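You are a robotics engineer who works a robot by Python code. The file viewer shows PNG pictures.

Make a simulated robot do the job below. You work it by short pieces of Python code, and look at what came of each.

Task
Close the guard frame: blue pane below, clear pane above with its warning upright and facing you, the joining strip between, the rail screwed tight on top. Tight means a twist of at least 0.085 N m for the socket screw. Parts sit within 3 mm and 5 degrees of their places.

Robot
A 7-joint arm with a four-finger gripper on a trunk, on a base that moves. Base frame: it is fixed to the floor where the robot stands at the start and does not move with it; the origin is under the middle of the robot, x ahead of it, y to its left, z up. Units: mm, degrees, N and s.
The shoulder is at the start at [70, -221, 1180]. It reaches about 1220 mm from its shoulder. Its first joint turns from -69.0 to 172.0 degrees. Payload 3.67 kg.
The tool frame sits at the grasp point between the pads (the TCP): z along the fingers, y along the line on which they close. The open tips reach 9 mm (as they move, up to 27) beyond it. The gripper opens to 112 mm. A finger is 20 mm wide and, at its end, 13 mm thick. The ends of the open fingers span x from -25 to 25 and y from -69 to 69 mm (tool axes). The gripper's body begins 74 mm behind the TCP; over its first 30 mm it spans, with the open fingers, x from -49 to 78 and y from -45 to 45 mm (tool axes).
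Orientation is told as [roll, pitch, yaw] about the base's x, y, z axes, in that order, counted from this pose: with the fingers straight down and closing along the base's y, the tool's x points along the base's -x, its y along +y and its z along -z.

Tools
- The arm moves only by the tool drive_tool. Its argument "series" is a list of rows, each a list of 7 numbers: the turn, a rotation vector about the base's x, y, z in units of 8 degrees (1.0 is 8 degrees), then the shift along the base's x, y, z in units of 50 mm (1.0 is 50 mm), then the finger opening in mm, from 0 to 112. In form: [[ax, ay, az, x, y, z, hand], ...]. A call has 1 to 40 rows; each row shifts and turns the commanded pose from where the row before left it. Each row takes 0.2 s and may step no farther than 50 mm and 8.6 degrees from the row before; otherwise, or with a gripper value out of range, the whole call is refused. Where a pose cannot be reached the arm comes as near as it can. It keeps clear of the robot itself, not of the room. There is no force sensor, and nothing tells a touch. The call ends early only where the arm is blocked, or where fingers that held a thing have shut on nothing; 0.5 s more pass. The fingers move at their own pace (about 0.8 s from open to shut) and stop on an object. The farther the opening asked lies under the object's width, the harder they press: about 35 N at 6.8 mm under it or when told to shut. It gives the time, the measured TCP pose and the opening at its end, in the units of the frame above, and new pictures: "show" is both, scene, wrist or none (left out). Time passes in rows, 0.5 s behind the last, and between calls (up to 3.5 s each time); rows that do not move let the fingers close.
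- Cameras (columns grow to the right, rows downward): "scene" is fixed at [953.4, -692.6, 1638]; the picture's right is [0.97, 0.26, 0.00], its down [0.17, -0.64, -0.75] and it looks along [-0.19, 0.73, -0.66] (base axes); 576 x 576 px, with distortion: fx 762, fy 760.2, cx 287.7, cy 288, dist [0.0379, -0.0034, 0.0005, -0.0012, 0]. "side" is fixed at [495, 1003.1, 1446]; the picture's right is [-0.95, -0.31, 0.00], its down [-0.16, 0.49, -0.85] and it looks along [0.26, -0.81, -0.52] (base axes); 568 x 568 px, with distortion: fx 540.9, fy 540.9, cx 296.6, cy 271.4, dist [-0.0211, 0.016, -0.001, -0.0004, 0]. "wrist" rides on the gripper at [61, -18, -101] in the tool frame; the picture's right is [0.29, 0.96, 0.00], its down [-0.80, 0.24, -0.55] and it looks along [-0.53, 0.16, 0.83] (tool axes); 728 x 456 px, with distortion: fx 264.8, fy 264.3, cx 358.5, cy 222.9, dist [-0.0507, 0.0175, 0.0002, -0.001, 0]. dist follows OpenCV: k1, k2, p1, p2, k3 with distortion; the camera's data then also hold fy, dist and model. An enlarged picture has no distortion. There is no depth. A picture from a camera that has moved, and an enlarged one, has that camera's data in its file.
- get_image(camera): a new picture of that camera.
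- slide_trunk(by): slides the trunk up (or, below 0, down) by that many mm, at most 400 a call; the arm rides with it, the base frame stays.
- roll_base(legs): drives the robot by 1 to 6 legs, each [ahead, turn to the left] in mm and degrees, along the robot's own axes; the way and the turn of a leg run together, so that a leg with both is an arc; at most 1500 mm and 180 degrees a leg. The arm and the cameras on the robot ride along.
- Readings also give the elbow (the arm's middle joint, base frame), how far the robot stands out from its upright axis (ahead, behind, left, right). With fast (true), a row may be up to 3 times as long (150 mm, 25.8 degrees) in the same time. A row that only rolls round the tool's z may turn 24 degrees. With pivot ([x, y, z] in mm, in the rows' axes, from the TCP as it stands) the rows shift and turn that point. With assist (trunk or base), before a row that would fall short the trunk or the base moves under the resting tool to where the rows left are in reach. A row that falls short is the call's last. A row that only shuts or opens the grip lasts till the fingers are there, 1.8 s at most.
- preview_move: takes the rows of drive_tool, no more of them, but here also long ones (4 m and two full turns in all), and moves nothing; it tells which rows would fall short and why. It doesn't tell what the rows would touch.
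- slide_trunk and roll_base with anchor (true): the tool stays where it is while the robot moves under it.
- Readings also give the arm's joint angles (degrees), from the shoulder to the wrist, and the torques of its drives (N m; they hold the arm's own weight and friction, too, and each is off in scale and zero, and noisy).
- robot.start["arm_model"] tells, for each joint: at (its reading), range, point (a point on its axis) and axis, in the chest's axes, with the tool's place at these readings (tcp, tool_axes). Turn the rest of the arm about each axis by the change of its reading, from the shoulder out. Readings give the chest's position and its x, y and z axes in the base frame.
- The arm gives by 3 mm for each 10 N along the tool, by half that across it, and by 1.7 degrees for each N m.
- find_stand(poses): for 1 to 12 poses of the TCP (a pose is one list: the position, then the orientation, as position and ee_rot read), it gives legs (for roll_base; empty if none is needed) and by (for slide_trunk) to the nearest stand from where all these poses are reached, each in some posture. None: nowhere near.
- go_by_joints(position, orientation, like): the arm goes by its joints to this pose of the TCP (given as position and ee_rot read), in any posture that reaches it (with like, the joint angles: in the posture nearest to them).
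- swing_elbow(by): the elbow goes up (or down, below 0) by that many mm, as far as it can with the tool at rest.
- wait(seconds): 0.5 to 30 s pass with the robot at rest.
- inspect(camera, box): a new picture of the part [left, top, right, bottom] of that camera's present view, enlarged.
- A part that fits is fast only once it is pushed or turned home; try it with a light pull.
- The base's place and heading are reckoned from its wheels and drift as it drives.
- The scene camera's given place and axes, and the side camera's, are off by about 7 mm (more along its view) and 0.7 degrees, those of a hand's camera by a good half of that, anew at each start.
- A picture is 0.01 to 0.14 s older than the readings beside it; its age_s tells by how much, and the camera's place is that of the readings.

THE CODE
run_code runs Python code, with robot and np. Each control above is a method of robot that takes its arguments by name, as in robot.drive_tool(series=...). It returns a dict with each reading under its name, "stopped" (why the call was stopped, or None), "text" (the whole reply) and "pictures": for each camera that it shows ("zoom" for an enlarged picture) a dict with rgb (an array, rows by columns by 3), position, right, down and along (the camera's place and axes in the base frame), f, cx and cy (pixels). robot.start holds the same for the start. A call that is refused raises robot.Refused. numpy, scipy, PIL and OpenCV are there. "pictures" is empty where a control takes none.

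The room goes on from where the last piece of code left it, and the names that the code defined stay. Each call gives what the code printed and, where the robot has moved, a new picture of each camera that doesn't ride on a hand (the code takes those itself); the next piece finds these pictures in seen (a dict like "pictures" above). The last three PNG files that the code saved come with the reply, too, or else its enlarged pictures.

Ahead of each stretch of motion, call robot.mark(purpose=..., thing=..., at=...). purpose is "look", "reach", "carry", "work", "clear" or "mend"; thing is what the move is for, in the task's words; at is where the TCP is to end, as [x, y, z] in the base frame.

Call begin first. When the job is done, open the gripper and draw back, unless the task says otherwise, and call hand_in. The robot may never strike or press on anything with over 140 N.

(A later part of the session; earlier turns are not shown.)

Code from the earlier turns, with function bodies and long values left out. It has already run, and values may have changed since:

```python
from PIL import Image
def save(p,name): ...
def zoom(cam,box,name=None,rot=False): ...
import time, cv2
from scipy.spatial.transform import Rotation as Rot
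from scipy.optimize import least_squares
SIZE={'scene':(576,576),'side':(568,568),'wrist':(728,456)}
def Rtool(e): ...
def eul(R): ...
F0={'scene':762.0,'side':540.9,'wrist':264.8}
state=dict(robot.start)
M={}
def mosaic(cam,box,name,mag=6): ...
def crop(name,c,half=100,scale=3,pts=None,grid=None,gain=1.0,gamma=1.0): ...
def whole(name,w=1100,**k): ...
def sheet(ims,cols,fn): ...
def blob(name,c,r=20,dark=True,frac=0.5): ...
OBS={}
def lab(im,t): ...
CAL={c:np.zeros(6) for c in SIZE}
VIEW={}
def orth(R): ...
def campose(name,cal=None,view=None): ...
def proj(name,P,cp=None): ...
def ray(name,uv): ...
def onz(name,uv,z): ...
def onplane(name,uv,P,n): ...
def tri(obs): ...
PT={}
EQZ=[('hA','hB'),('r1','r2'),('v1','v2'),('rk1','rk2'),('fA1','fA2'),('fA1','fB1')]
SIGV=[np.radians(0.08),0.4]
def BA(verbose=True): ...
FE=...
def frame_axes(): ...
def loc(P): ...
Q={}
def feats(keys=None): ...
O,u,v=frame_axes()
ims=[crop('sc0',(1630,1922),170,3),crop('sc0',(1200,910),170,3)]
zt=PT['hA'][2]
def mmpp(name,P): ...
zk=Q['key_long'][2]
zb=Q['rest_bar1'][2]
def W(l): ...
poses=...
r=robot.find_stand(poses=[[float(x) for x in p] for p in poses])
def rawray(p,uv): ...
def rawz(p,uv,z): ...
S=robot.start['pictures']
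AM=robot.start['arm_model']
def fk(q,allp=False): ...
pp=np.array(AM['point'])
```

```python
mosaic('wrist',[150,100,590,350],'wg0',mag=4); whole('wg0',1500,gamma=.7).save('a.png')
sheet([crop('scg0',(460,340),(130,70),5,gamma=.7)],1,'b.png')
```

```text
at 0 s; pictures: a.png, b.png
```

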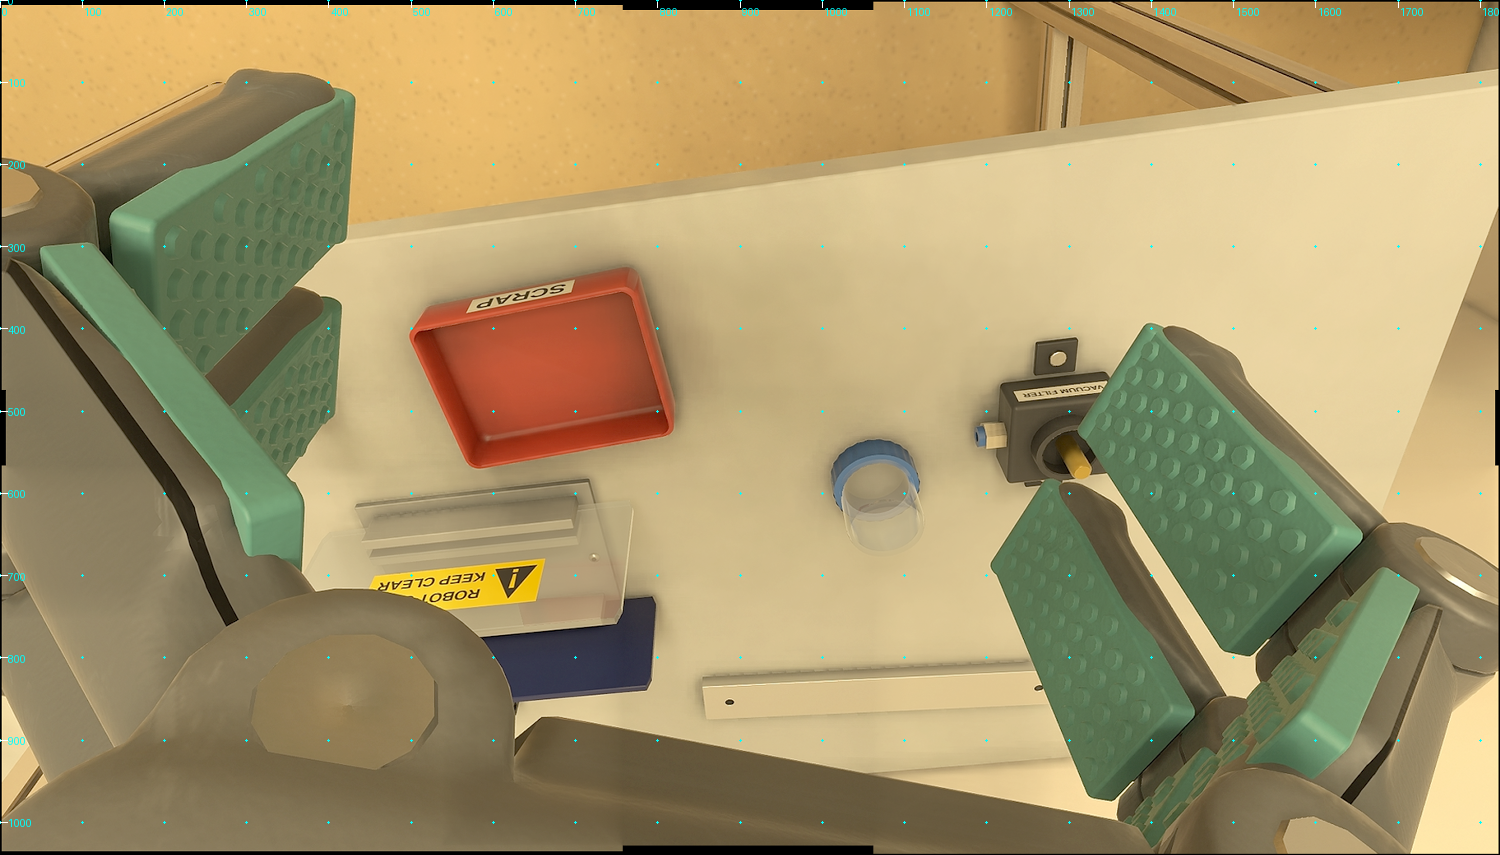

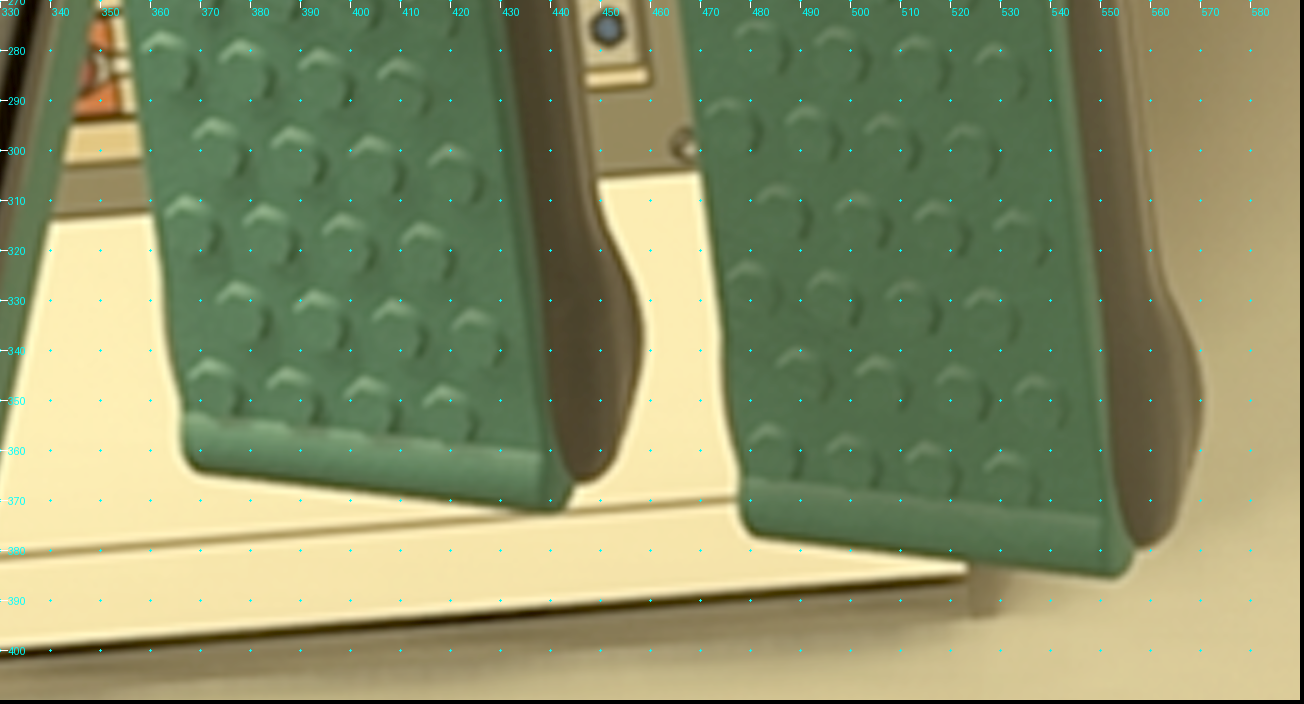

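```python
M['wg0']['view']='w0'
def intool(P,st=None):
    st=state if st is None else st
    return (np.asarray(P)-np.array(st['position']))@Rtool(st['ee_rot'])
for a,b in [((367,361),(1397,394)),((440,368),(1311,524)),((479,374),(1276,583)),((552,381),(1206,687))]:
    P,e=tri({'scg0':a,'wg0':b}); print(intool(P).round(1),e)
LOG=[]
def upd(r,show=True):
    global state
    state={k:v for k,v in r.items() if k!='pictures'}; LOG.append(state)
    if show:
        print('t',r['time'],'pos',r['position'],'loc',loc(np.array(r['position'])).round(1),'rot',r['ee_rot'],'grip',r['grip_width'],'stopped',r['stopped'])
        print('  q',r['joint angles'],'tau',r['joint torques'],'elbow',r['elbow'])
    return r
robot.mark(purpose='reach',thing='blue pane',at=[478,430,1148])
r=upd(robot.roll_base(legs=[[145,24]])); print(r['text'])
```

```text
[26.4 58.5  8.6] [0.18, 0.18]
[ 6.6 58.1  8.3] [0.01, 0.01]
[-3.6 58.8  8.9] [0.16, 0.16]
[-23.3  58.2   8.4] [0.02, 0.02]
t 1.9 pos [466.5, 432.0, 1147.3] loc [-239.   713.  1147.3] rot [-0.1, 0.2, 24.6] grip 111.9 stopped None
  q [122.8, 6.1, 83.6, 110.5, 120.3, 77.1, -81.0] tau [42.13, 7.95, 23.26, -6.03, 0.09, -0.04, -0.02] elbow [700.7, 21.4, 1460.2]
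time: 1.9
position: [466.5, 432.0, 1147.3]
ee_rot: [-0.1, 0.2, 24.6]
grip_width: 111.9
joint angles: [122.8, 6.1, 83.6, 110.5, 120.3, 77.1, -81.0]
joint torques: [42.13, 7.95, 23.26, -6.03, 0.09, -0.04, -0.02]
elbow: [700.7, 21.4, 1460.2]
trunk travel left (down, up): [-628.0, 212.0]
robot x, y, heading: [137.2, 29.5, 24.5]
stands out: [598.0, 280.0, 309.0, 317.0]
chest position: [136.8, 29.3, 1180.5]
chest axes: [[0.9097, 0.4152, -0.0009], [-0.4152, 0.9097, -0.0003], [0.0007, 0.0006, 1.0]]
at 2 s; pictures: scene, side
```

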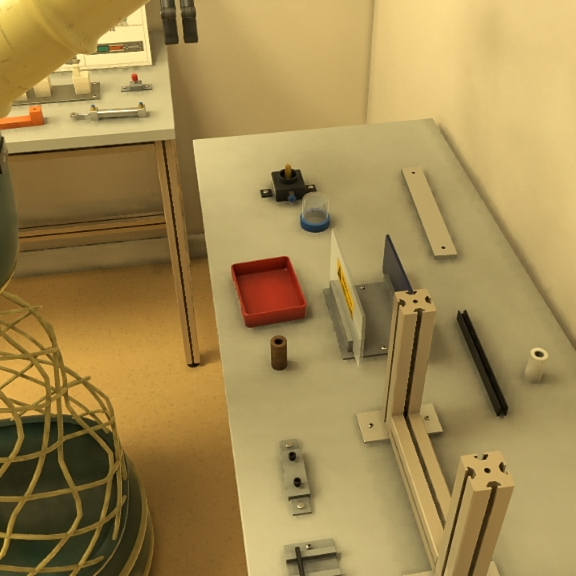

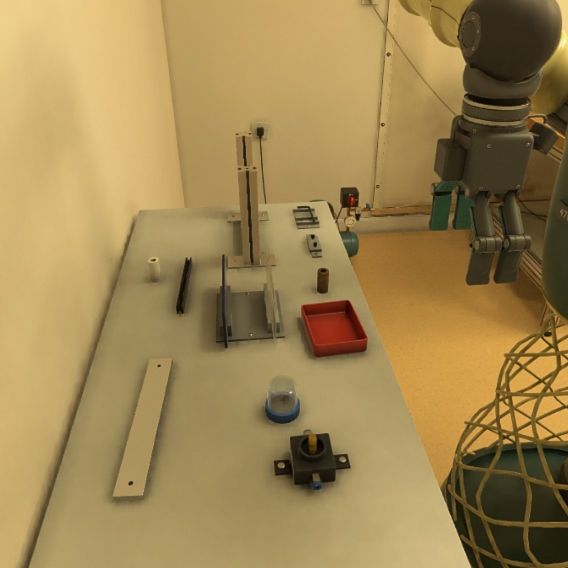

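```python
def stitch(cam,tiles,name,mag=6):
    F=F0[cam]*mag; ex=[]
    for p in tiles:
        h,w=p['rgb'].shape[:2]
        ex.append([(-p['cx'])/p['f'],(-p['cy'])/p['f'],(w-1-p['cx'])/p['f'],(h-1-p['cy'])/p['f']])
    ex=np.array(ex); x0,y0=np.floor(ex[:,:2].min(0)*F); x1,y1=np.ceil(ex[:,2:].max(0)*F)
    ww,hh=int(x1-x0+1),int(y1-y0+1)
    acc=np.zeros((hh,ww,3),np.float32); wt=np.zeros((hh,ww),np.float32)
    for p in tiles:
        h,w=p['rgb'].shape[:2]; s=F/p['f']
        A=np.array([[s,0,-p['cx']*s-x0],[0,s,-p['cy']*s-y0]])
        m=np.minimum(np.minimum(np.arange(h),np.arange(h)[::-1])[:,None],np.minimum(np.arange(w),np.arange(w)[::-1])[None,:]).astype(np.float32)
        m=np.clip(m-1,0,40); wm=cv2.warpAffine(m,A,(ww,hh),flags=cv2.INTER_LINEAR)
        acc+=cv2.warpAffine(np.asarray(p['rgb']).astype(np.float32),A,(ww,hh),flags=cv2.INTER_CUBIC,borderMode=cv2.BORDER_REPLICATE)*wm[...,None]; wt+=wm
    rgb=np.clip(acc/np.maximum(wt,1e-6)[...,None],0,255).astype(np.uint8); p=tiles[0]
    M[name]=dict(cam=cam,rgb=rgb,f=F,cx=-x0,cy=-y0,position=np.array(p['position']),right=np.array(p['right']),down=np.array(p['down']),along=np.array(p['along']),tcp=np.array(state['position']),rot=np.array(state['ee_rot']),st=state)
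    return M[name]
RAW={}
def rawimg(cam):
    p=robot.get_image(camera=cam)['pictures'][cam]; RAW[cam]=p
    M['_'+cam]=dict(cam=cam,position=np.array(p['position']),right=np.array(p['right']),down=np.array(p['down']),along=np.array(p['along']))
    return p
def rawproj(cam,P):
    p=RAW[cam]; R,c=campose('_'+cam); q=(np.atleast_2d(P)-c)@R
    K=np.array([[p['f'],0,p['cx']],[0,p['fy'],p['cy']],[0,0,1]])
    uv=cv2.projectPoints(q,np.zeros(3),np.zeros(3),K,np.array(p['dist']))[0][:,0]
    uv[q[:,2]<=1]=-999
    return uv
def shot(cam,pts,name,mag=6,margin=14):
    rawimg(cam); Wd,H=SIZE[cam]; tw,th=int(round(Wd/mag)),int(round(H/mag)); boxes=[]
    for x,y in rawproj(cam,np.array(pts)):
        if not(2<x<Wd-2 and 2<y<H-2): continue
        if any(b[0]+margin<x<b[2]-margin and b[1]+margin<y<b[3]-margin for b in boxes): continue
        l=int(np.clip(x-tw/2,0,Wd-tw)); t=int(np.clip(y-th/2,0,H-th)); boxes.append([l,t,l+tw,t+th])
    if not boxes: print('nothing in view',cam); return None
    return stitch(cam,[robot.inspect(camera=cam,box=b)['pictures']['zoom'] for b in boxes],name,mag)
RAD={'h':3.2,'r1':3.5,'r2':3.5,'t':6,'k':1.8,'rk':1.8,'f':1.8}
def rad(k): return next((RAD[s] for s in RAD if k.startswith(s)),5)
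CAND={}
def marks(name,keys=None,fn='b.png',half=30,shift=(0,0),take=True):
    keys=[k for k in PT if k[0] not in 'vs'] if keys is None else keys
    if take: shot('wrist',[PT[k] for k in keys],name)
    ims=[]; h,w=M[name]['rgb'].shape[:2]
    for k in keys:
        R,p=campose(name)
        if ((PT[k]-p)@R)[2]<10: continue
        c=proj(name,PT[k])+shift
        if not(20<c[0]<w-20 and 20<c[1]<h-20) or M[name]['rgb'][int(c[1]),int(c[0])].sum()==0: continue
        e=max(np.linalg.norm(proj(name,PT[k]+d)+shift-c) for d in np.array([[1,0,0],[0,1,0],[.7,.7,0],[.7,-.7,0]])*rad(k))
        try:
            q=blob(name,c,int(e*1.5+6),frac=0.62 if rad(k)>2 else 0.4); q=blob(name,q,int(e*1.5+4),frac=0.62 if rad(k)>2 else 0.4)
        except Exception as ex: q=c
        CAND[(k,name)]=q; hf=max(half,int(e*2))
        ims.append(lab(crop(name,c,hf,110/hf,[q]),f'{k} {q.round(1)} d{(q-c).round(1)}'))
    sheet(ims,5,fn)
def accept(name,keys):
    for k in keys.split(): OBS[(k,name)]=CAND[(k,name)]
marks('w1',half=45); Image.fromarray(RAW['wrist']['rgb']).resize((1456,912),Image.BICUBIC).save('a.png')
mosaic('side',[425,110,568,290],'sdg1'); whole('sdg1',gamma=.6).save('c.png')
```

```text
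at 2 s; pictures: b.png, a.png, c.png
```

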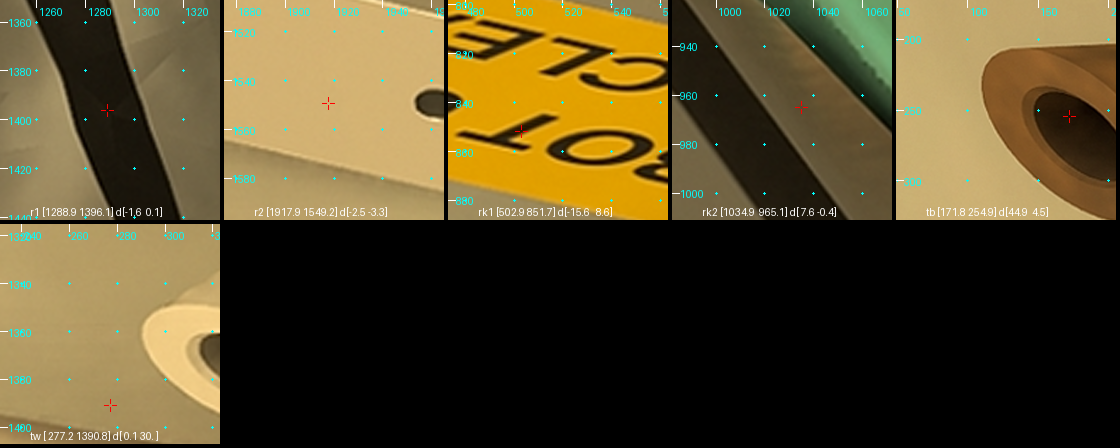

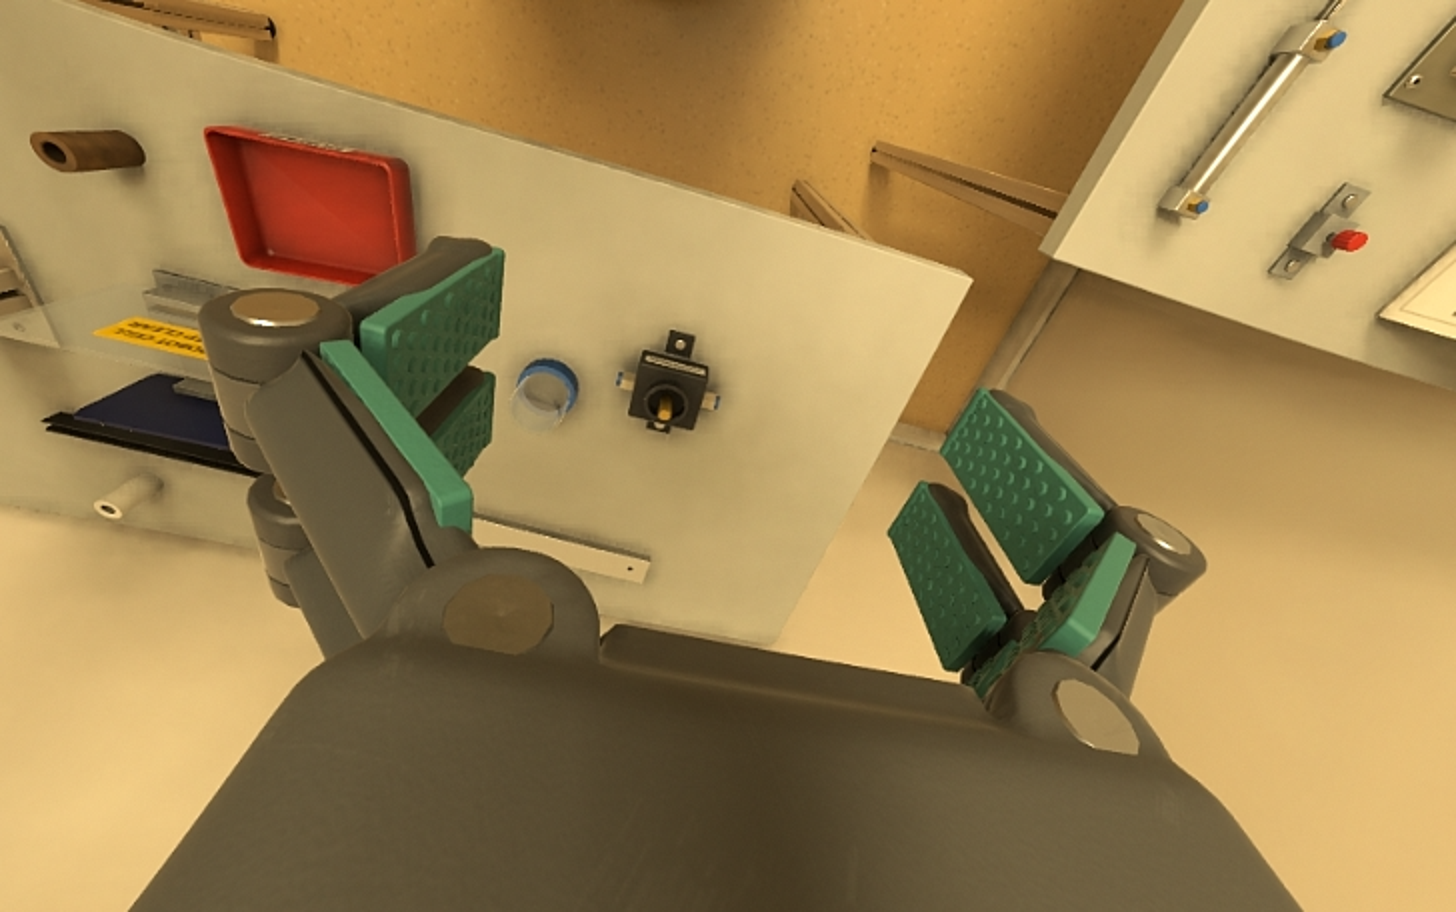

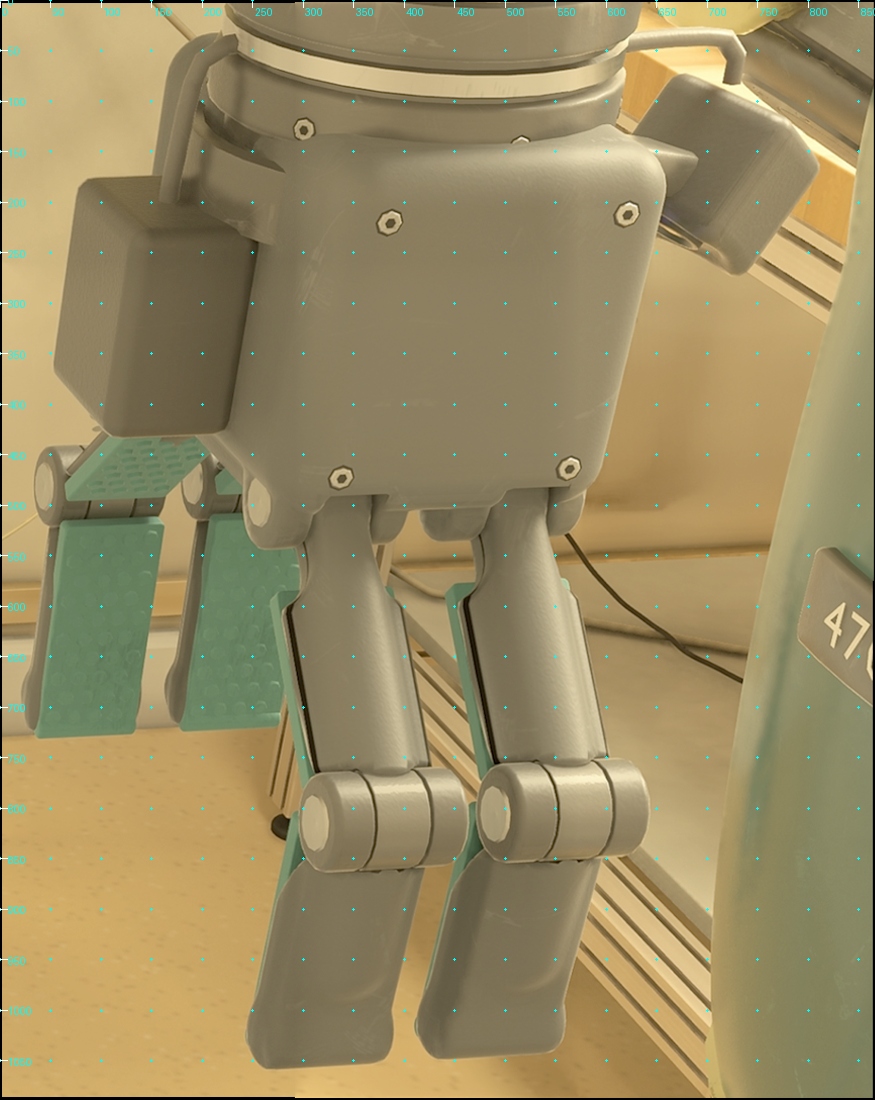

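```python
shot('wrist',[PT[k]+[0,12,0] for k in ['r2','tb','tw','v1','v2','fA2']],'w1')
marks('w1',keys=['r2','tb','tw','v1','v2','fA2'],shift=(48,5),take=False)
sheet([crop('wg0',c,35,5,gamma=.7) for c in [(1397,394),(1311,524),(1276,583),(1206,687),(432,116),(422,292),(415,366),(408,506)]],4,'a.png')
```

```text
at 2 s; pictures: b.png, a.png
```

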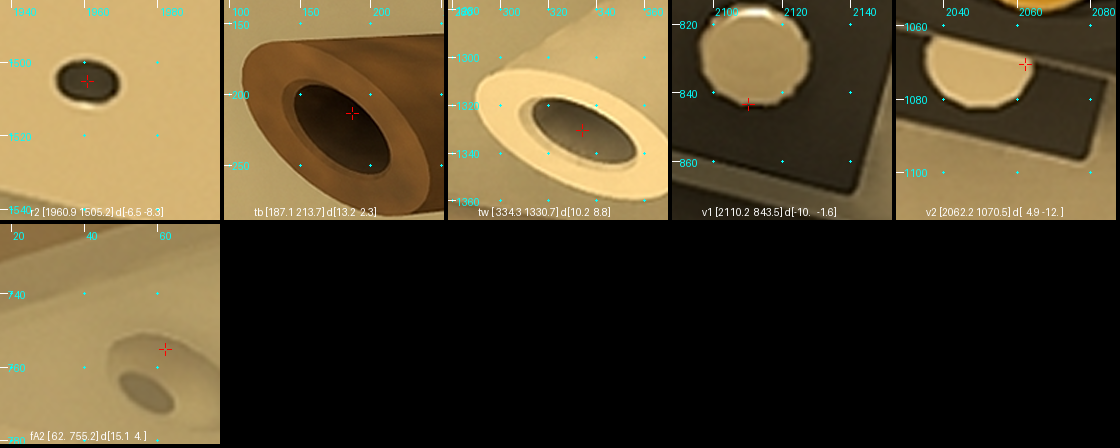

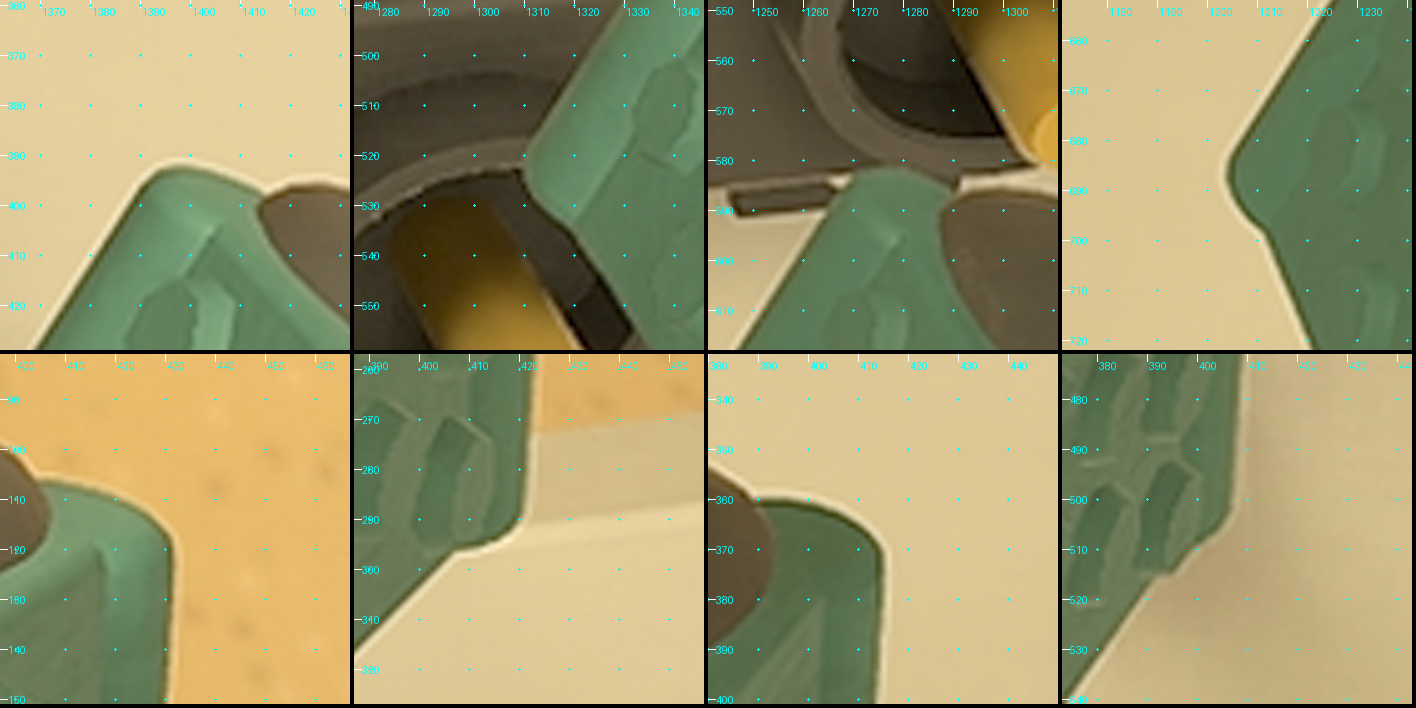

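```python
accept('w1','r2 tw')
OBS[('tb','w1')]=np.array([179.0,224.5]); OBS[('v1','w1')]=np.array([2112.2,829.8]); OBS[('fA2','w1')]=np.array([56.8,767.1])
print(blob('w1',(179,224),42,frac=.6))
TIPS=[((25,1),(1392,394.5)),((5,1),(1310,523.5)),((-5,1),(1271,582.5)),((-25,1),(1204,685)),((25,-1),(431,116)),((5,-1),(420.5,291.5)),((-5,-1),(414.5,369)),((-25,-1),(406.5,504))]
# nominal mount in the tool frame, from the pictures' data
def mount_nom(n):
    m=M[n]; Rt=Rtool(m['rot']); return Rt.T@orth(np.c_[m['right'],m['down'],m['along']]),Rt.T@(m['position']-m['tcp'])
for n in ['w0','w1']: print(mount_nom(n)[0].T.round(4),mount_nom(n)[1].round(2))
def MOUNT():
    L=[mount_nom(n) for n in M if M[n]['cam']=='wrist' and 'rot' in M[n]]
    return orth(np.mean([l[0] for l in L],0)),np.mean([l[1] for l in L],0)
MN=MOUNT()
def toolcam(cal=None):
    d=(CAL if cal is None else cal)['wrist']; return MN[0]@Rot.from_rotvec(d[:3]).as_matrix(),MN[1]+MN[0]@d[3:]
EX=np.array([55.7,8.3])
def BA(verbose=True):
    names=sorted({k for k,n in OBS if sum(1 for kk,_ in OBS if kk==k)>1})
    used=sorted({n for k,n in OBS if k in names})
    wv=sorted({M[n].get('view',n) for n in used if M[n]['cam']=='wrist'})
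    for k in names:
        if k not in PT: PT[k]=tri({n:uv for (kk,n),uv in OBS.items() if kk==k})[0]
    cams=list(SIZE)
    x0=np.r_[np.concatenate([CAL[c] for c in cams]),np.concatenate([VIEW.get(v,np.zeros(6)) for v in wv]),np.concatenate([PT[k] for k in names]),EX]
    by={n:[k for (k,nn) in OBS if nn==n and k in names] for n in used}
    ob={n:np.array([OBS[(k,n)] for k in by[n]]) for n in used}
    sg={n:np.array([1.2 if k[0]=='t' else 0.5 for k in by[n]])[:,None] for n in used}
    def unpack(x):
        cal={c:x[6*i:6*i+6] for i,c in enumerate(cams)}
        view={v:x[18+6*i:24+6*i] for i,v in enumerate(wv)}
        o=18+6*len(wv); pt={k:x[o+3*i:o+3*i+3] for i,k in enumerate(names)}
        return cal,view,pt
    def tipres(cal,ex):
        return proj('wg0',np.array([(a[0],a[1]*ex[0],ex[1]) for a,_ in TIPS]),toolcam(cal))-np.array([b for _,b in TIPS])
    def res(x):
        cal,view,pt=unpack(x); r=[]
        for n in used: r.append(((proj(n,np.array([pt[k] for k in by[n]]),campose(n,cal,view))-ob[n])/sg[n]).ravel())
        for c in cams: r.append(cal[c]/(np.array([0.005]*3+[3,3,4.5]) if c=='wrist' else np.array([0.03]*3+[25,25,25])))
        for v in wv: r.append(view[v]/(np.array([SIGV[0]]*3+[SIGV[1]]*3) if v!='w0' else np.array([SIGV[0]]*2+[0.05,30,30,SIGV[1]])))
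        r.append([(pt[a][2]-pt[b][2])/0.1 for a,b in EQZ if a in pt and b in pt])
        r.append(tipres(cal,x[-2:]).ravel()/2.0); r.append((x[-2:]-[55.7,8.3])/0.5)
        r.append([(np.linalg.norm(pt['fA1']-pt['fA2'])-80)/0.15,(np.linalg.norm(pt['rk1']-pt['rk2'])-140.2)/0.5])
        return np.concatenate(r)
    sc=np.r_[np.tile([1e-3]*3+[1]*3,3+len(wv)),np.ones(3*len(names)+2)]
    s=least_squares(res,x0,x_scale=sc); s=least_squares(res,s.x,x_scale=sc,loss='soft_l1',f_scale=2.5)
    cal,view,pt=unpack(s.x); CAL.update(cal);VIEW.update(view);PT.update(pt); EX[:]=s.x[-2:]
    C=np.linalg.inv(s.jac.T@s.jac); _,_,sd=unpack(np.sqrt(np.diag(C)))
    O,u,v_=frame_axes()
    print('O',O.round(2),'yaw',np.degrees(np.arctan2(u[1],u[0])).round(3),'span',np.linalg.norm(PT['hA']-PT['hB']).round(2),'sd',sd['hA'].round(2),'ex',EX.round(2),'tipres',np.abs(tipres(CAL,EX)).max().round(1))
    for c in cams: print(c,np.degrees(CAL[c][:3]).round(2),CAL[c][3:].round(1))
    for v in wv: print(v,np.degrees(VIEW[v][:3]).round(2),VIEW[v][3:].round(2))
    if verbose:
        for k in names: print(k,PT[k].round(1),'+-',sd[k].round(1),{n:round(float(np.linalg.norm(proj(n,PT[k])-uv)),1) for (kk,n),uv in OBS.items() if kk==k})
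SIGV=[np.radians(0.12),0.5]
BA()
```

```text
[179.1835574  224.28521979]
[[ 0.2885  0.9575 -0.0003]
 [-0.7979  0.2402 -0.5529]
 [-0.5293  0.1598  0.8332]] [  61.02  -18.9  -101.71]
[[ 0.287   0.9579 -0.0025]
 [-0.796   0.2371 -0.5569]
 [-0.5329  0.1618  0.8306]] [  61.49  -18.39 -102.65]
O [ 978.33 -107.66 1028.75] yaw 25.201 span 240.21 sd [1.76 1.66 1.21] ex [56.38  8.33] tipres 2.1
scene [-0.15 -1.32 -0.34] [23.2 -6.9  7.1]
side [-0.22 -0.69 -0.45] [15.4  5.8  1.4]
wrist [-0.28 -0.25  0.2 ] [-1.8 -0.9 -4.3]
w0 [ 0.01 -0.04  0.88] [-5.58  5.74  0.09]
w1 [-0.02 -0.   -0.03] [ 0.   -0.01 -0.09]
fA1 [890.9 -16.  806. ] +- [1.8 1.6 1.5] {'sc0': 0.0, 'sd0': 0.1}
fA2 [963.3  18.  806. ] +- [1.8 1.7 1.5] {'sc0': 0.1, 'sd0': 0.1, 'w1': 0.0}
fB1 [ 993.2 -233.5  806. ] +- [2.4 2.1 1.5] {'sd0': 0.1, 'w0': 0.0}
hA [ 927.2    1.  1028.8] +- [1.8 1.7 1.2] {'sc0': 0.0, 'sd0': 0.1}
hB [1029.5 -216.3 1028.7] +- [2.3 2.1 1.2] {'sc0': 0.0, 'sd0': 0.1, 'w0': 0.0}
k1 [ 855.8 -211.8  804.2] +- [2.2 1.8 1.4] {'sc0': 0.0, 'sd0': 0.1, 'w0': 0.0}
r1 [935.6 397.2 808.1] +- [1.4 1.4 1.6] {'sc0': 0.1, 'sd0': 0.1, 'w0': 0.1}
r2 [847.3 620.6 808.1] +- [1.3 1.3 1.6] {'sc0': 0.1, 'sd0': 0.1, 'w0': 0.0, 'w1': 0.1}
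rk1 [881.  134.1 806.1] +- [1.5 1.4 1.5] {'sc0': 0.1, 'sd0': 0.1}
rk2 [821.4 260.9 806.1] +- [1.3 1.2 1.5] {'sc0': 0.1, 'sd0': 0.1, 'w0': 0.1}
s1 [792.3 -76.8 805.2] +- [1.8 1.5 1.4] {'sc0': 0.1, 'sd0': 0.2}
tb [736.5  63.2 848.2] +- [1.5 1.3 1.3] {'sc0': 0.2, 'sd0': 0.4, 'w1': 0.3}
tw [1098.9  138.6  847.6] +- [1.8 1.9 1.6] {'sc0': 0.1, 'sd0': 0.3, 'w1': 0.3}
v1 [583.4 486.4 805. ] +- [0.9 0.8 1.4] {'sc0': 0.1, 'sd0': 0.2, 'w0': 0.0, 'w1': 0.1}
v2 [663.3 524.  805. ] +- [1.  0.9 1.4] {'sc0': 0.2, 'sd0': 0.1}
at 2 s; pictures: none, as the robot has not moved
```

```python
feats(['bl','cl'])
for uv in [(755,246),(718,130),(84,378)]:
    print(intool(onplane('sdg0',uv,np.array([462,236-18,1148]),np.array([-0.015,1,0]))-[-5.6,5.7,0],robot.start).round(1))
def FY():
    O,u,v=frame_axes(); return np.degrees(np.arctan2(u[1],u[0]))
CMD={'p':np.array(state['position'],float),'R':Rtool([0,0,24.53]),'g':112.0}
from scipy.spatial.transform import Slerp
def plan(wps,vmax=42,wmax=7.5,blend=40,ramp=2.5,start=None,end_slow=1.0):
    """wps: list of (pos,R,grip); corner-rounded path with eased speed -> list of poses"""
    st=CMD if start is None else start
    Ps=[st['p']];Rs=[st['R']];Gs=[st['g']]
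    for p,R,g in wps:
        Ps.append(Ps[-1] if p is None else np.array(p,float));Rs.append(Rs[-1] if R is None else R);Gs.append(Gs[-1] if g is None else g)
    Ps=np.array(Ps); rots=Rot.from_matrix(np.array(Rs))
    L=np.array([max(np.linalg.norm(Ps[i+1]-Ps[i])/vmax,np.degrees((rots[i+1]*rots[i].inv()).magnitude())/wmax,1e-3) for i in range(len(wps))])
    T=np.r_[0,np.cumsum(L)]; sl=Slerp(T,rots)
    def lin(t): return np.array([np.interp(t,T,Ps[:,j]) for j in range(3)])
    bl=np.broadcast_to(blend,(max(len(wps)-1,0),))
    def at(t):
        for i in range(1,len(T)-1):
            b=min(bl[i-1]/vmax,L[i-1]*(0.5 if i>1 else 0.9),L[i]*(0.5 if i<len(T)-2 else 0.9))
            if b>0 and abs(t-T[i])<b:
                s=(t-T[i]+b)/(2*b); return (1-s)**2*lin(T[i]-b)+2*s*(1-s)*Ps[i]+s*s*lin(T[i]+b)
        return lin(t)
    n=1
    while True:
        k=np.arange(n)+0.5; w=np.minimum(1,np.minimum(k/ramp,(n-k)/(ramp*end_slow)))
        if w.sum()>=T[-1]: break
        n+=1
    ts=np.minimum(np.cumsum(w)/w.sum()*T[-1],T[-1])
    return [(at(t),sl(t).as_matrix(),float(np.interp(t,T,Gs))) for t in ts]
def rows_of(poses,start=None,pivot=None):
    st=CMD if start is None else start
    pv=np.zeros(3) if pivot is None else np.array(pivot,float)
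    p,R=st['p'],st['R']; rows=[]
    for p2,R2,g in poses:
        rows.append([float(x) for x in np.r_[np.degrees(Rot.from_matrix(R2@R.T).as_rotvec())/8,(p2+R2@pv-p-R@pv)/50,g]]); p,R=p2,R2
    return rows
def drive(poses,show=True,fast=False,pivot=None):
    for i in range(0,len(poses),40):
        ch=poses[i:i+40]; kw={}
        if fast: kw['fast']=True
        if pivot is not None: kw['pivot']=[float(x) for x in CMD['R']@np.array(pivot,float)]
        r=upd(robot.drive_tool(series=rows_of(ch,pivot=pivot),**kw),show)
        CMD['p'],CMD['R'],CMD['g']=np.array(ch[-1][0]),ch[-1][1],ch[-1][2]
        state['cmd']=(CMD['p'].copy(),CMD['R'].copy(),CMD['g'])
        if show: print('  read-cmd',(np.array(r['position'])-CMD['p']).round(1),np.degrees(Rot.from_matrix(Rtool(r['ee_rot'])@CMD['R'].T).as_rotvec()).round(2))
        if r['stopped']: print(r['text']); break
    return r
def go(wps,**k): return drive(plan(wps,**k))
def grip(g,n=1): return drive([(CMD['p'],CMD['R'],g)]*n)
def prev(poses): print(len(poses),robot.preview_move(series=rows_of(poses))['text'])
def Rdown(dyaw=0): return Rtool([0,0,FY()-90+dyaw])
ps=plan([(W((60,325,1020)),Rdown(),30),(W((60,322,945)),Rdown(),30)],blend=70)
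prev(ps)
prev(ps+[(W(l),Rdown(),30) for l in [(60,322,882),(60,322,1150),(0,0,1150),(0,0,915),(0,0,1150),(149,210,1100),(149,210,826),(184,595,1000),(184,595,826),(0,0,1100),(-155,60,1000),(-155,60,835),(0,-135,1080)]])
```

```text
bl_tL_f [845.6 309.4 883.4] [0.04, 0.15, 0.16] [ 57.5 433.9 883.4]
bl_tL_b [850.  311.4 883.4] [0.13, 0.23, 0.14] [ 62.3 433.8 883.4]
bl_bL_f [845.7 309.6 803.8] [0.23, 0.23] [ 57.6 434.  803.8]
bl_cL_f [844.3 312.4 812.1] [0.17, 0.17] [ 57.6 437.1 812.1]
cl_tL_f [764.  271.1 908.9] [0.16, 0.16] [-32.6 434.  908.9]
cl_tL_b [768.3 273.3 909.1] [0.01, 0.01] [-27.9 434.1 909.1]
cl_tR_f [852.4  83.8 909. ] [0.01, 0.01] [-32.4 226.8 909. ]
cl_tR_b [856.7  85.8 909.1] [0.0, 0.0] [-27.7 226.8 909.1]
cl_bL_f [764.  271.5 804. ] [0.2, 0.2] [-32.5 434.3 804. ]
[  84.7  -19.5 -116.9]
[  71.8  -19.3 -140.1]
[-49.4 -17.5 -76.5]
17 every row is in reach
Traceback (most recent call last):
  File "code19", line 56, in <module>
    prev(ps+[(W(l),Rdown(),30) for l in [(60,322,882),(60,322,1150),(0,0,1150),(0,0,915),(0,0,1150),(149,210,1100),(149,210,826),(184,595,1000),(184,595,826),(0,0,1100),(-155,60,1000),(-155,60,835),(0,-135,1080)]])
    ~~~~^^^^^^^^^^^^^^^^^^^^^^^^^^^^^^^^^^^^^^^^^^^^^^^^^^^^^^^^^^^^^^^^^^^^^^^^^^^^^^^^^^^^^^^^^^^^^^^^^^^^^^^^^^^^^^^^^^^^^^^^^^^^^^^^^^^^^^^^^^^^^^^^^^^^^^^^^^^^^^^^^^^^^^^^^^^^^^^^^^^^^^^^^^^^^^^^^^^^^^^^^^^^^^
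  File "code19", line 52, in prev
    def prev(poses): print(len(poses),robot.preview_move(series=rows_of(poses))['text'])
                                      ~~~~~~~~~~~~~~~~~~^^^^^^^^^^^^^^^^^^^^^^^
Refused: row 30 goes too far
at 2 s; pictures: scene, side
```

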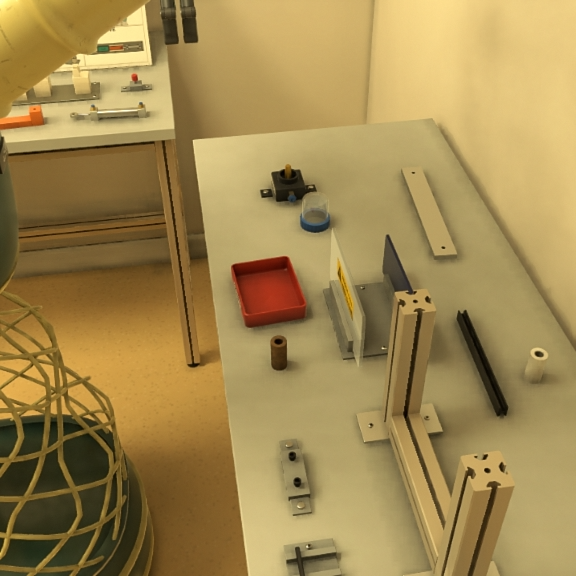

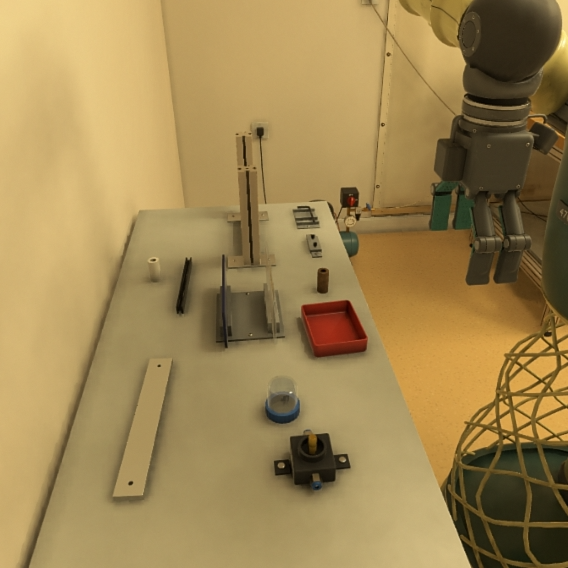

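```python
def mark(purpose,thing,P): robot.mark(purpose=purpose,thing=thing,at=[float(round(x,1)) for x in P])
mark('reach','blue pane',W((60,325,882)))
go([(W((60,325,1020)),Rdown(),30),(W((60,325,945)),Rdown(),30)],blend=70)
marks('w2'); Image.fromarray(RAW['wrist']['rgb']).resize((1456,912),Image.BICUBIC).save('a.png')
```

```text
t 5.9 pos [892.1, 209.8, 945.2] loc [ 57.1 324.  945.2] rot [0.0, 0.1, -64.9] grip 30.3 stopped None
  q [115.7, 34.3, 52.7, 100.3, 108.5, 65.8, -35.6] tau [51.76, -4.27, 24.31, -2.68, -0.15, -0.17, 0.03] elbow [778.1, -218.6, 1351.9]
  read-cmd [-2.1 -2.2  0.2] [ 0.09  0.04 -0.1 ]
at 6 s; pictures: scene, side, b.png, a.png
```

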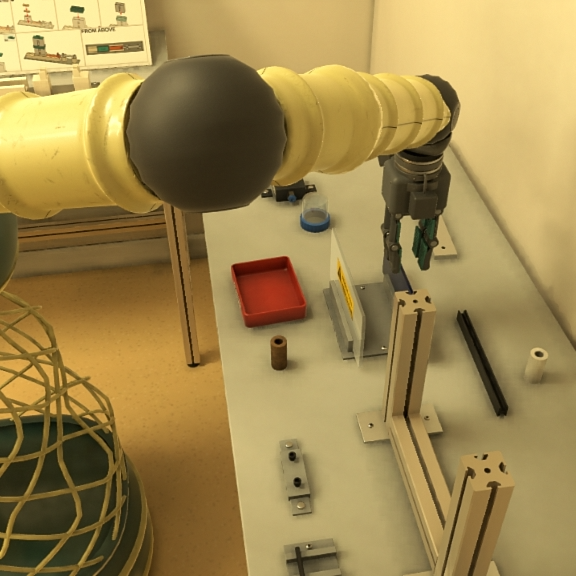

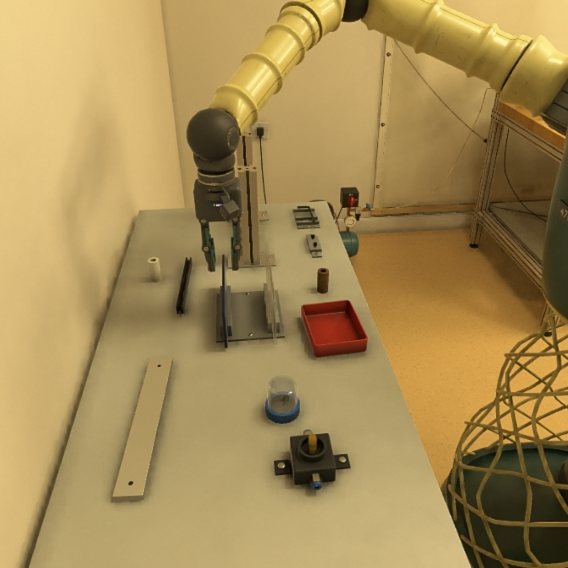

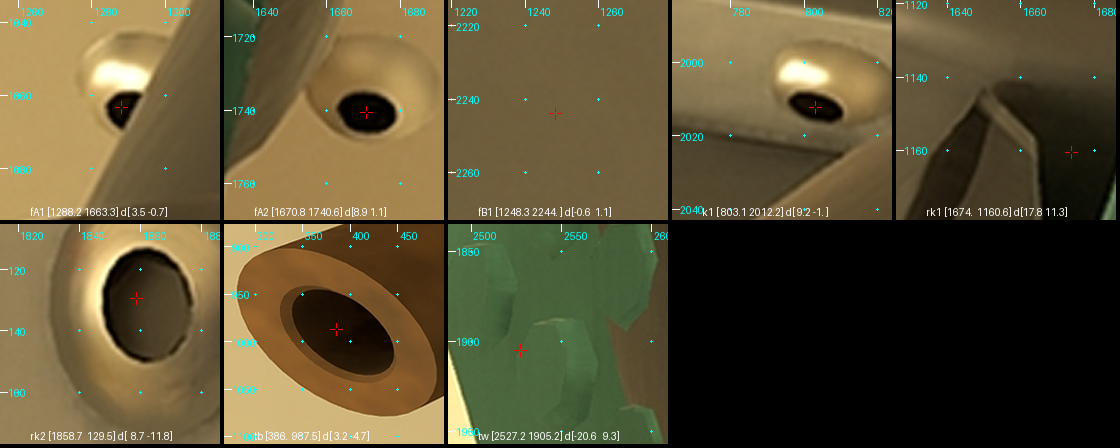

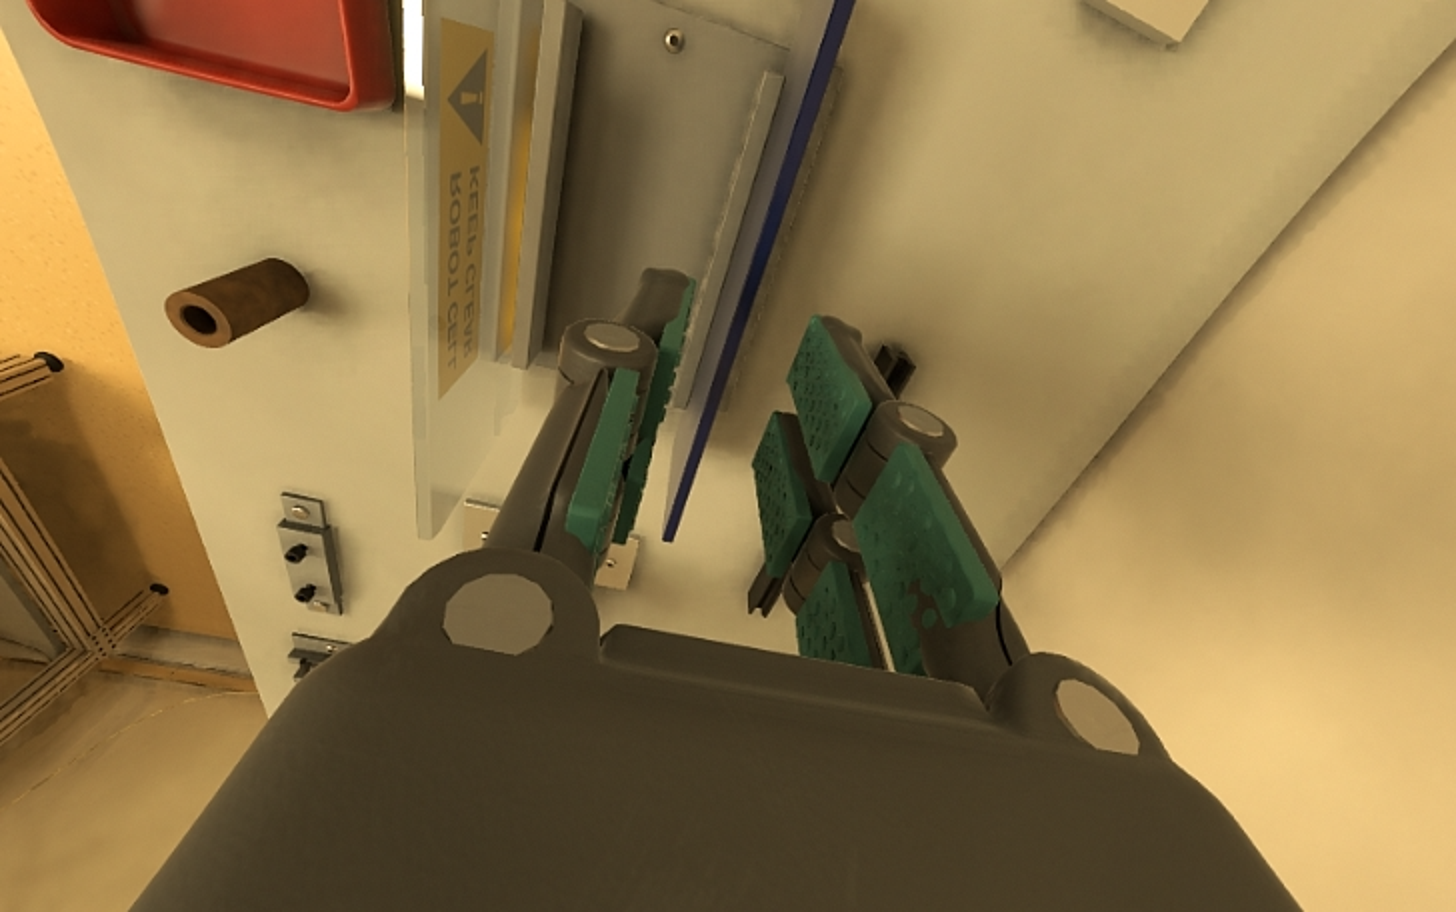

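```python
accept('w2','fA2 k1'); OBS[('rk2','w2')]=np.array([1862.3,131.3]); OBS[('tb','w2')]=blob('w2',(392,990),62,frac=.6); print(OBS[('tb','w2')])
for k in ['sA_top','sB_top','cl_tR_b','cl_tR_f','rail_c','st_tR_f','st_tL_b']:
    for n,uv in FE[k].items(): OBS[('x'+k,n)]=np.array(uv,float)
MN=MOUNT(); print(mount_nom('w2')[1],MN[1])
BA(False); feats(['zzz'])
mosaic('wrist',[130,125,480,330],'w2b'); M['w2b']['view']='w2'
shot('wrist',[PT['xrail_c']],'w2c'); M['w2c']['view']='w2'
ims=[lab(crop('w2b',proj('w2b',PT[k]),36,4,[proj('w2b',PT[k])],gamma=.6),k) for k in ['xsA_top','xsB_top','xcl_tR_b','xst_tR_f','xst_tL_b','s1']]+[crop('w2c',proj('w2c',PT['xrail_c']),36,4,[proj('w2c',PT['xrail_c'])])]
sheet(ims,4,'a.png')
T=np.array(state['position'])
shot('scene',[T+[0,0,0]],'sc2'); shot('side',[T+[0,0,20]],'sd2')
sheet([whole('sc2',800,gamma=.6),whole('sd2',800,gamma=.6)],2,'b.png'); whole('w2b',1500,gamma=.6).save('c.png')
```

```text
[391.57165595 989.54543454]
[  62.07905263  -18.04597878 -102.29180747] [  61.4025394   -18.5579026  -102.08979829]
O [ 978.98 -106.13 1029.65] yaw 25.292 span 239.88 sd [0.75 0.73 0.92] ex [56.29  8.32] tipres 2.3
scene [-0.14 -1.33 -0.46] [24.4 -8.   8.5]
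side [-0.23 -0.8  -0.43] [16.5  5.2  1.8]
wrist [-0.37 -0.29  0.16] [-2. -1. -4.]
w0 [ 0.06 -0.03  0.95] [-5.19  6.34  0.19]
w1 [-0.   -0.02  0.05] [-0.03  0.12 -0.04]
w2 [-0.04  0.08 -0.03] [ 0.03 -0.13 -0.15]
nothing in view wrist
Traceback (most recent call last):
  File "code21", line 7, in <module>
    shot('wrist',[PT['xrail_c']],'w2c'); M['w2c']['view']='w2'
                                         ~^^^^^^^
KeyError: 'w2c'
at 6 s; pictures: 147_zoom.png, 148_zoom.png, 149_zoom.png
```

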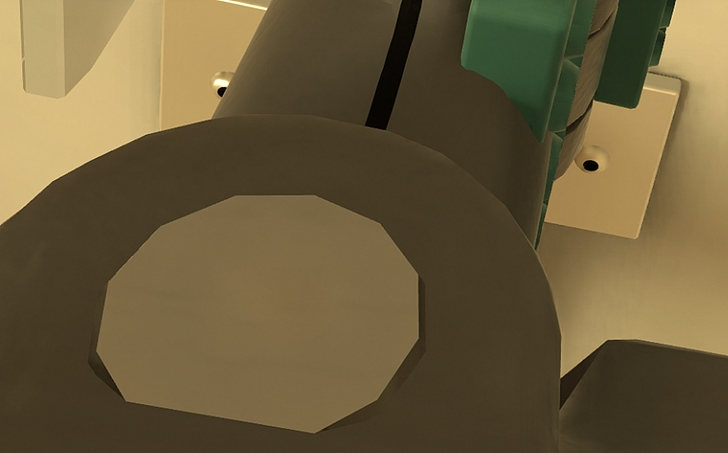

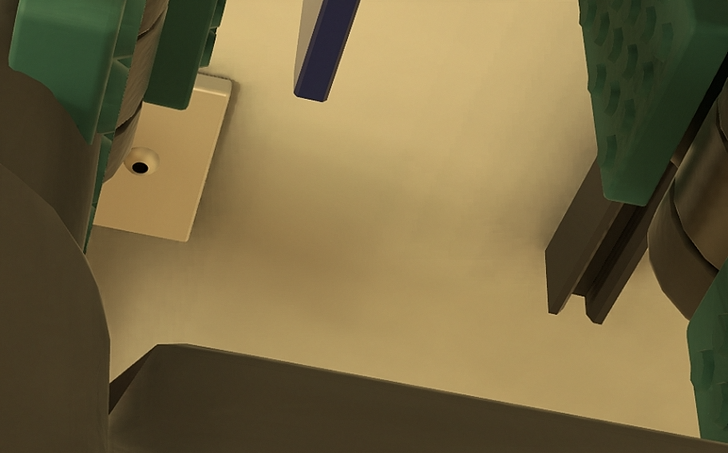

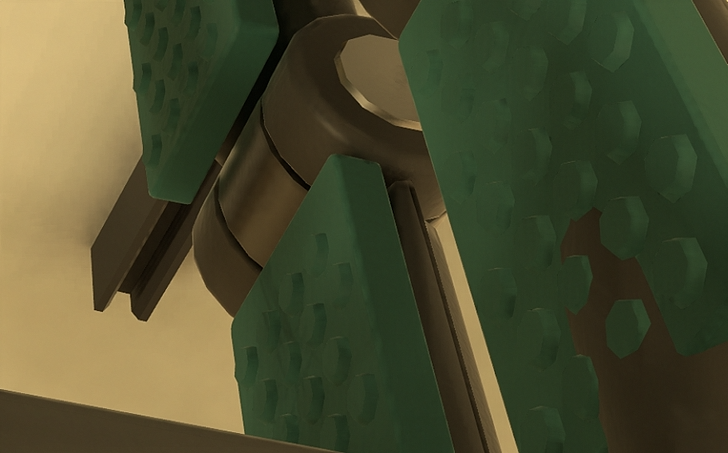

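```python
ims=[lab(crop('w2b',proj('w2b',PT[k]),36,4,[proj('w2b',PT[k])],gamma=.6),k) for k in ['xsA_top','xsB_top','xcl_tR_b','xst_tR_f','xst_tL_b','s1']]
sheet(ims,3,'a.png')
def toolpose(name):
    R,p=campose(name); Rm,pm=toolcam(); Rt=R@Rm.T; return p-Rt@pm,Rt
tp,tR=toolpose('w2'); print(tp,loc(tp),eul(tR))
T=np.array(state['position'])
shot('scene',[T+[0,0,0]],'sc2'); shot('side',[T+[0,0,20]],'sd2')
tips=np.array([tp+tR@[x,y,z] for x in (-25,-5,5,25) for y in (-15,15) for z in (26,)])
sheet([crop(n,proj(n,T),130,3,proj(n,tips),gamma=.6) for n in ('sc2','sd2')],2,'b.png'); whole('w2b',1500,gamma=.6,pts=proj('w2b',tips)).save('c.png')
```

```text
[892.39301087 210.54718178 945.27027662] [ 57.00601789 323.31003341 945.27027662] [ -0.05652953   0.09555803 -64.89136882]
at 6 s; pictures: a.png, b.png, c.png
```

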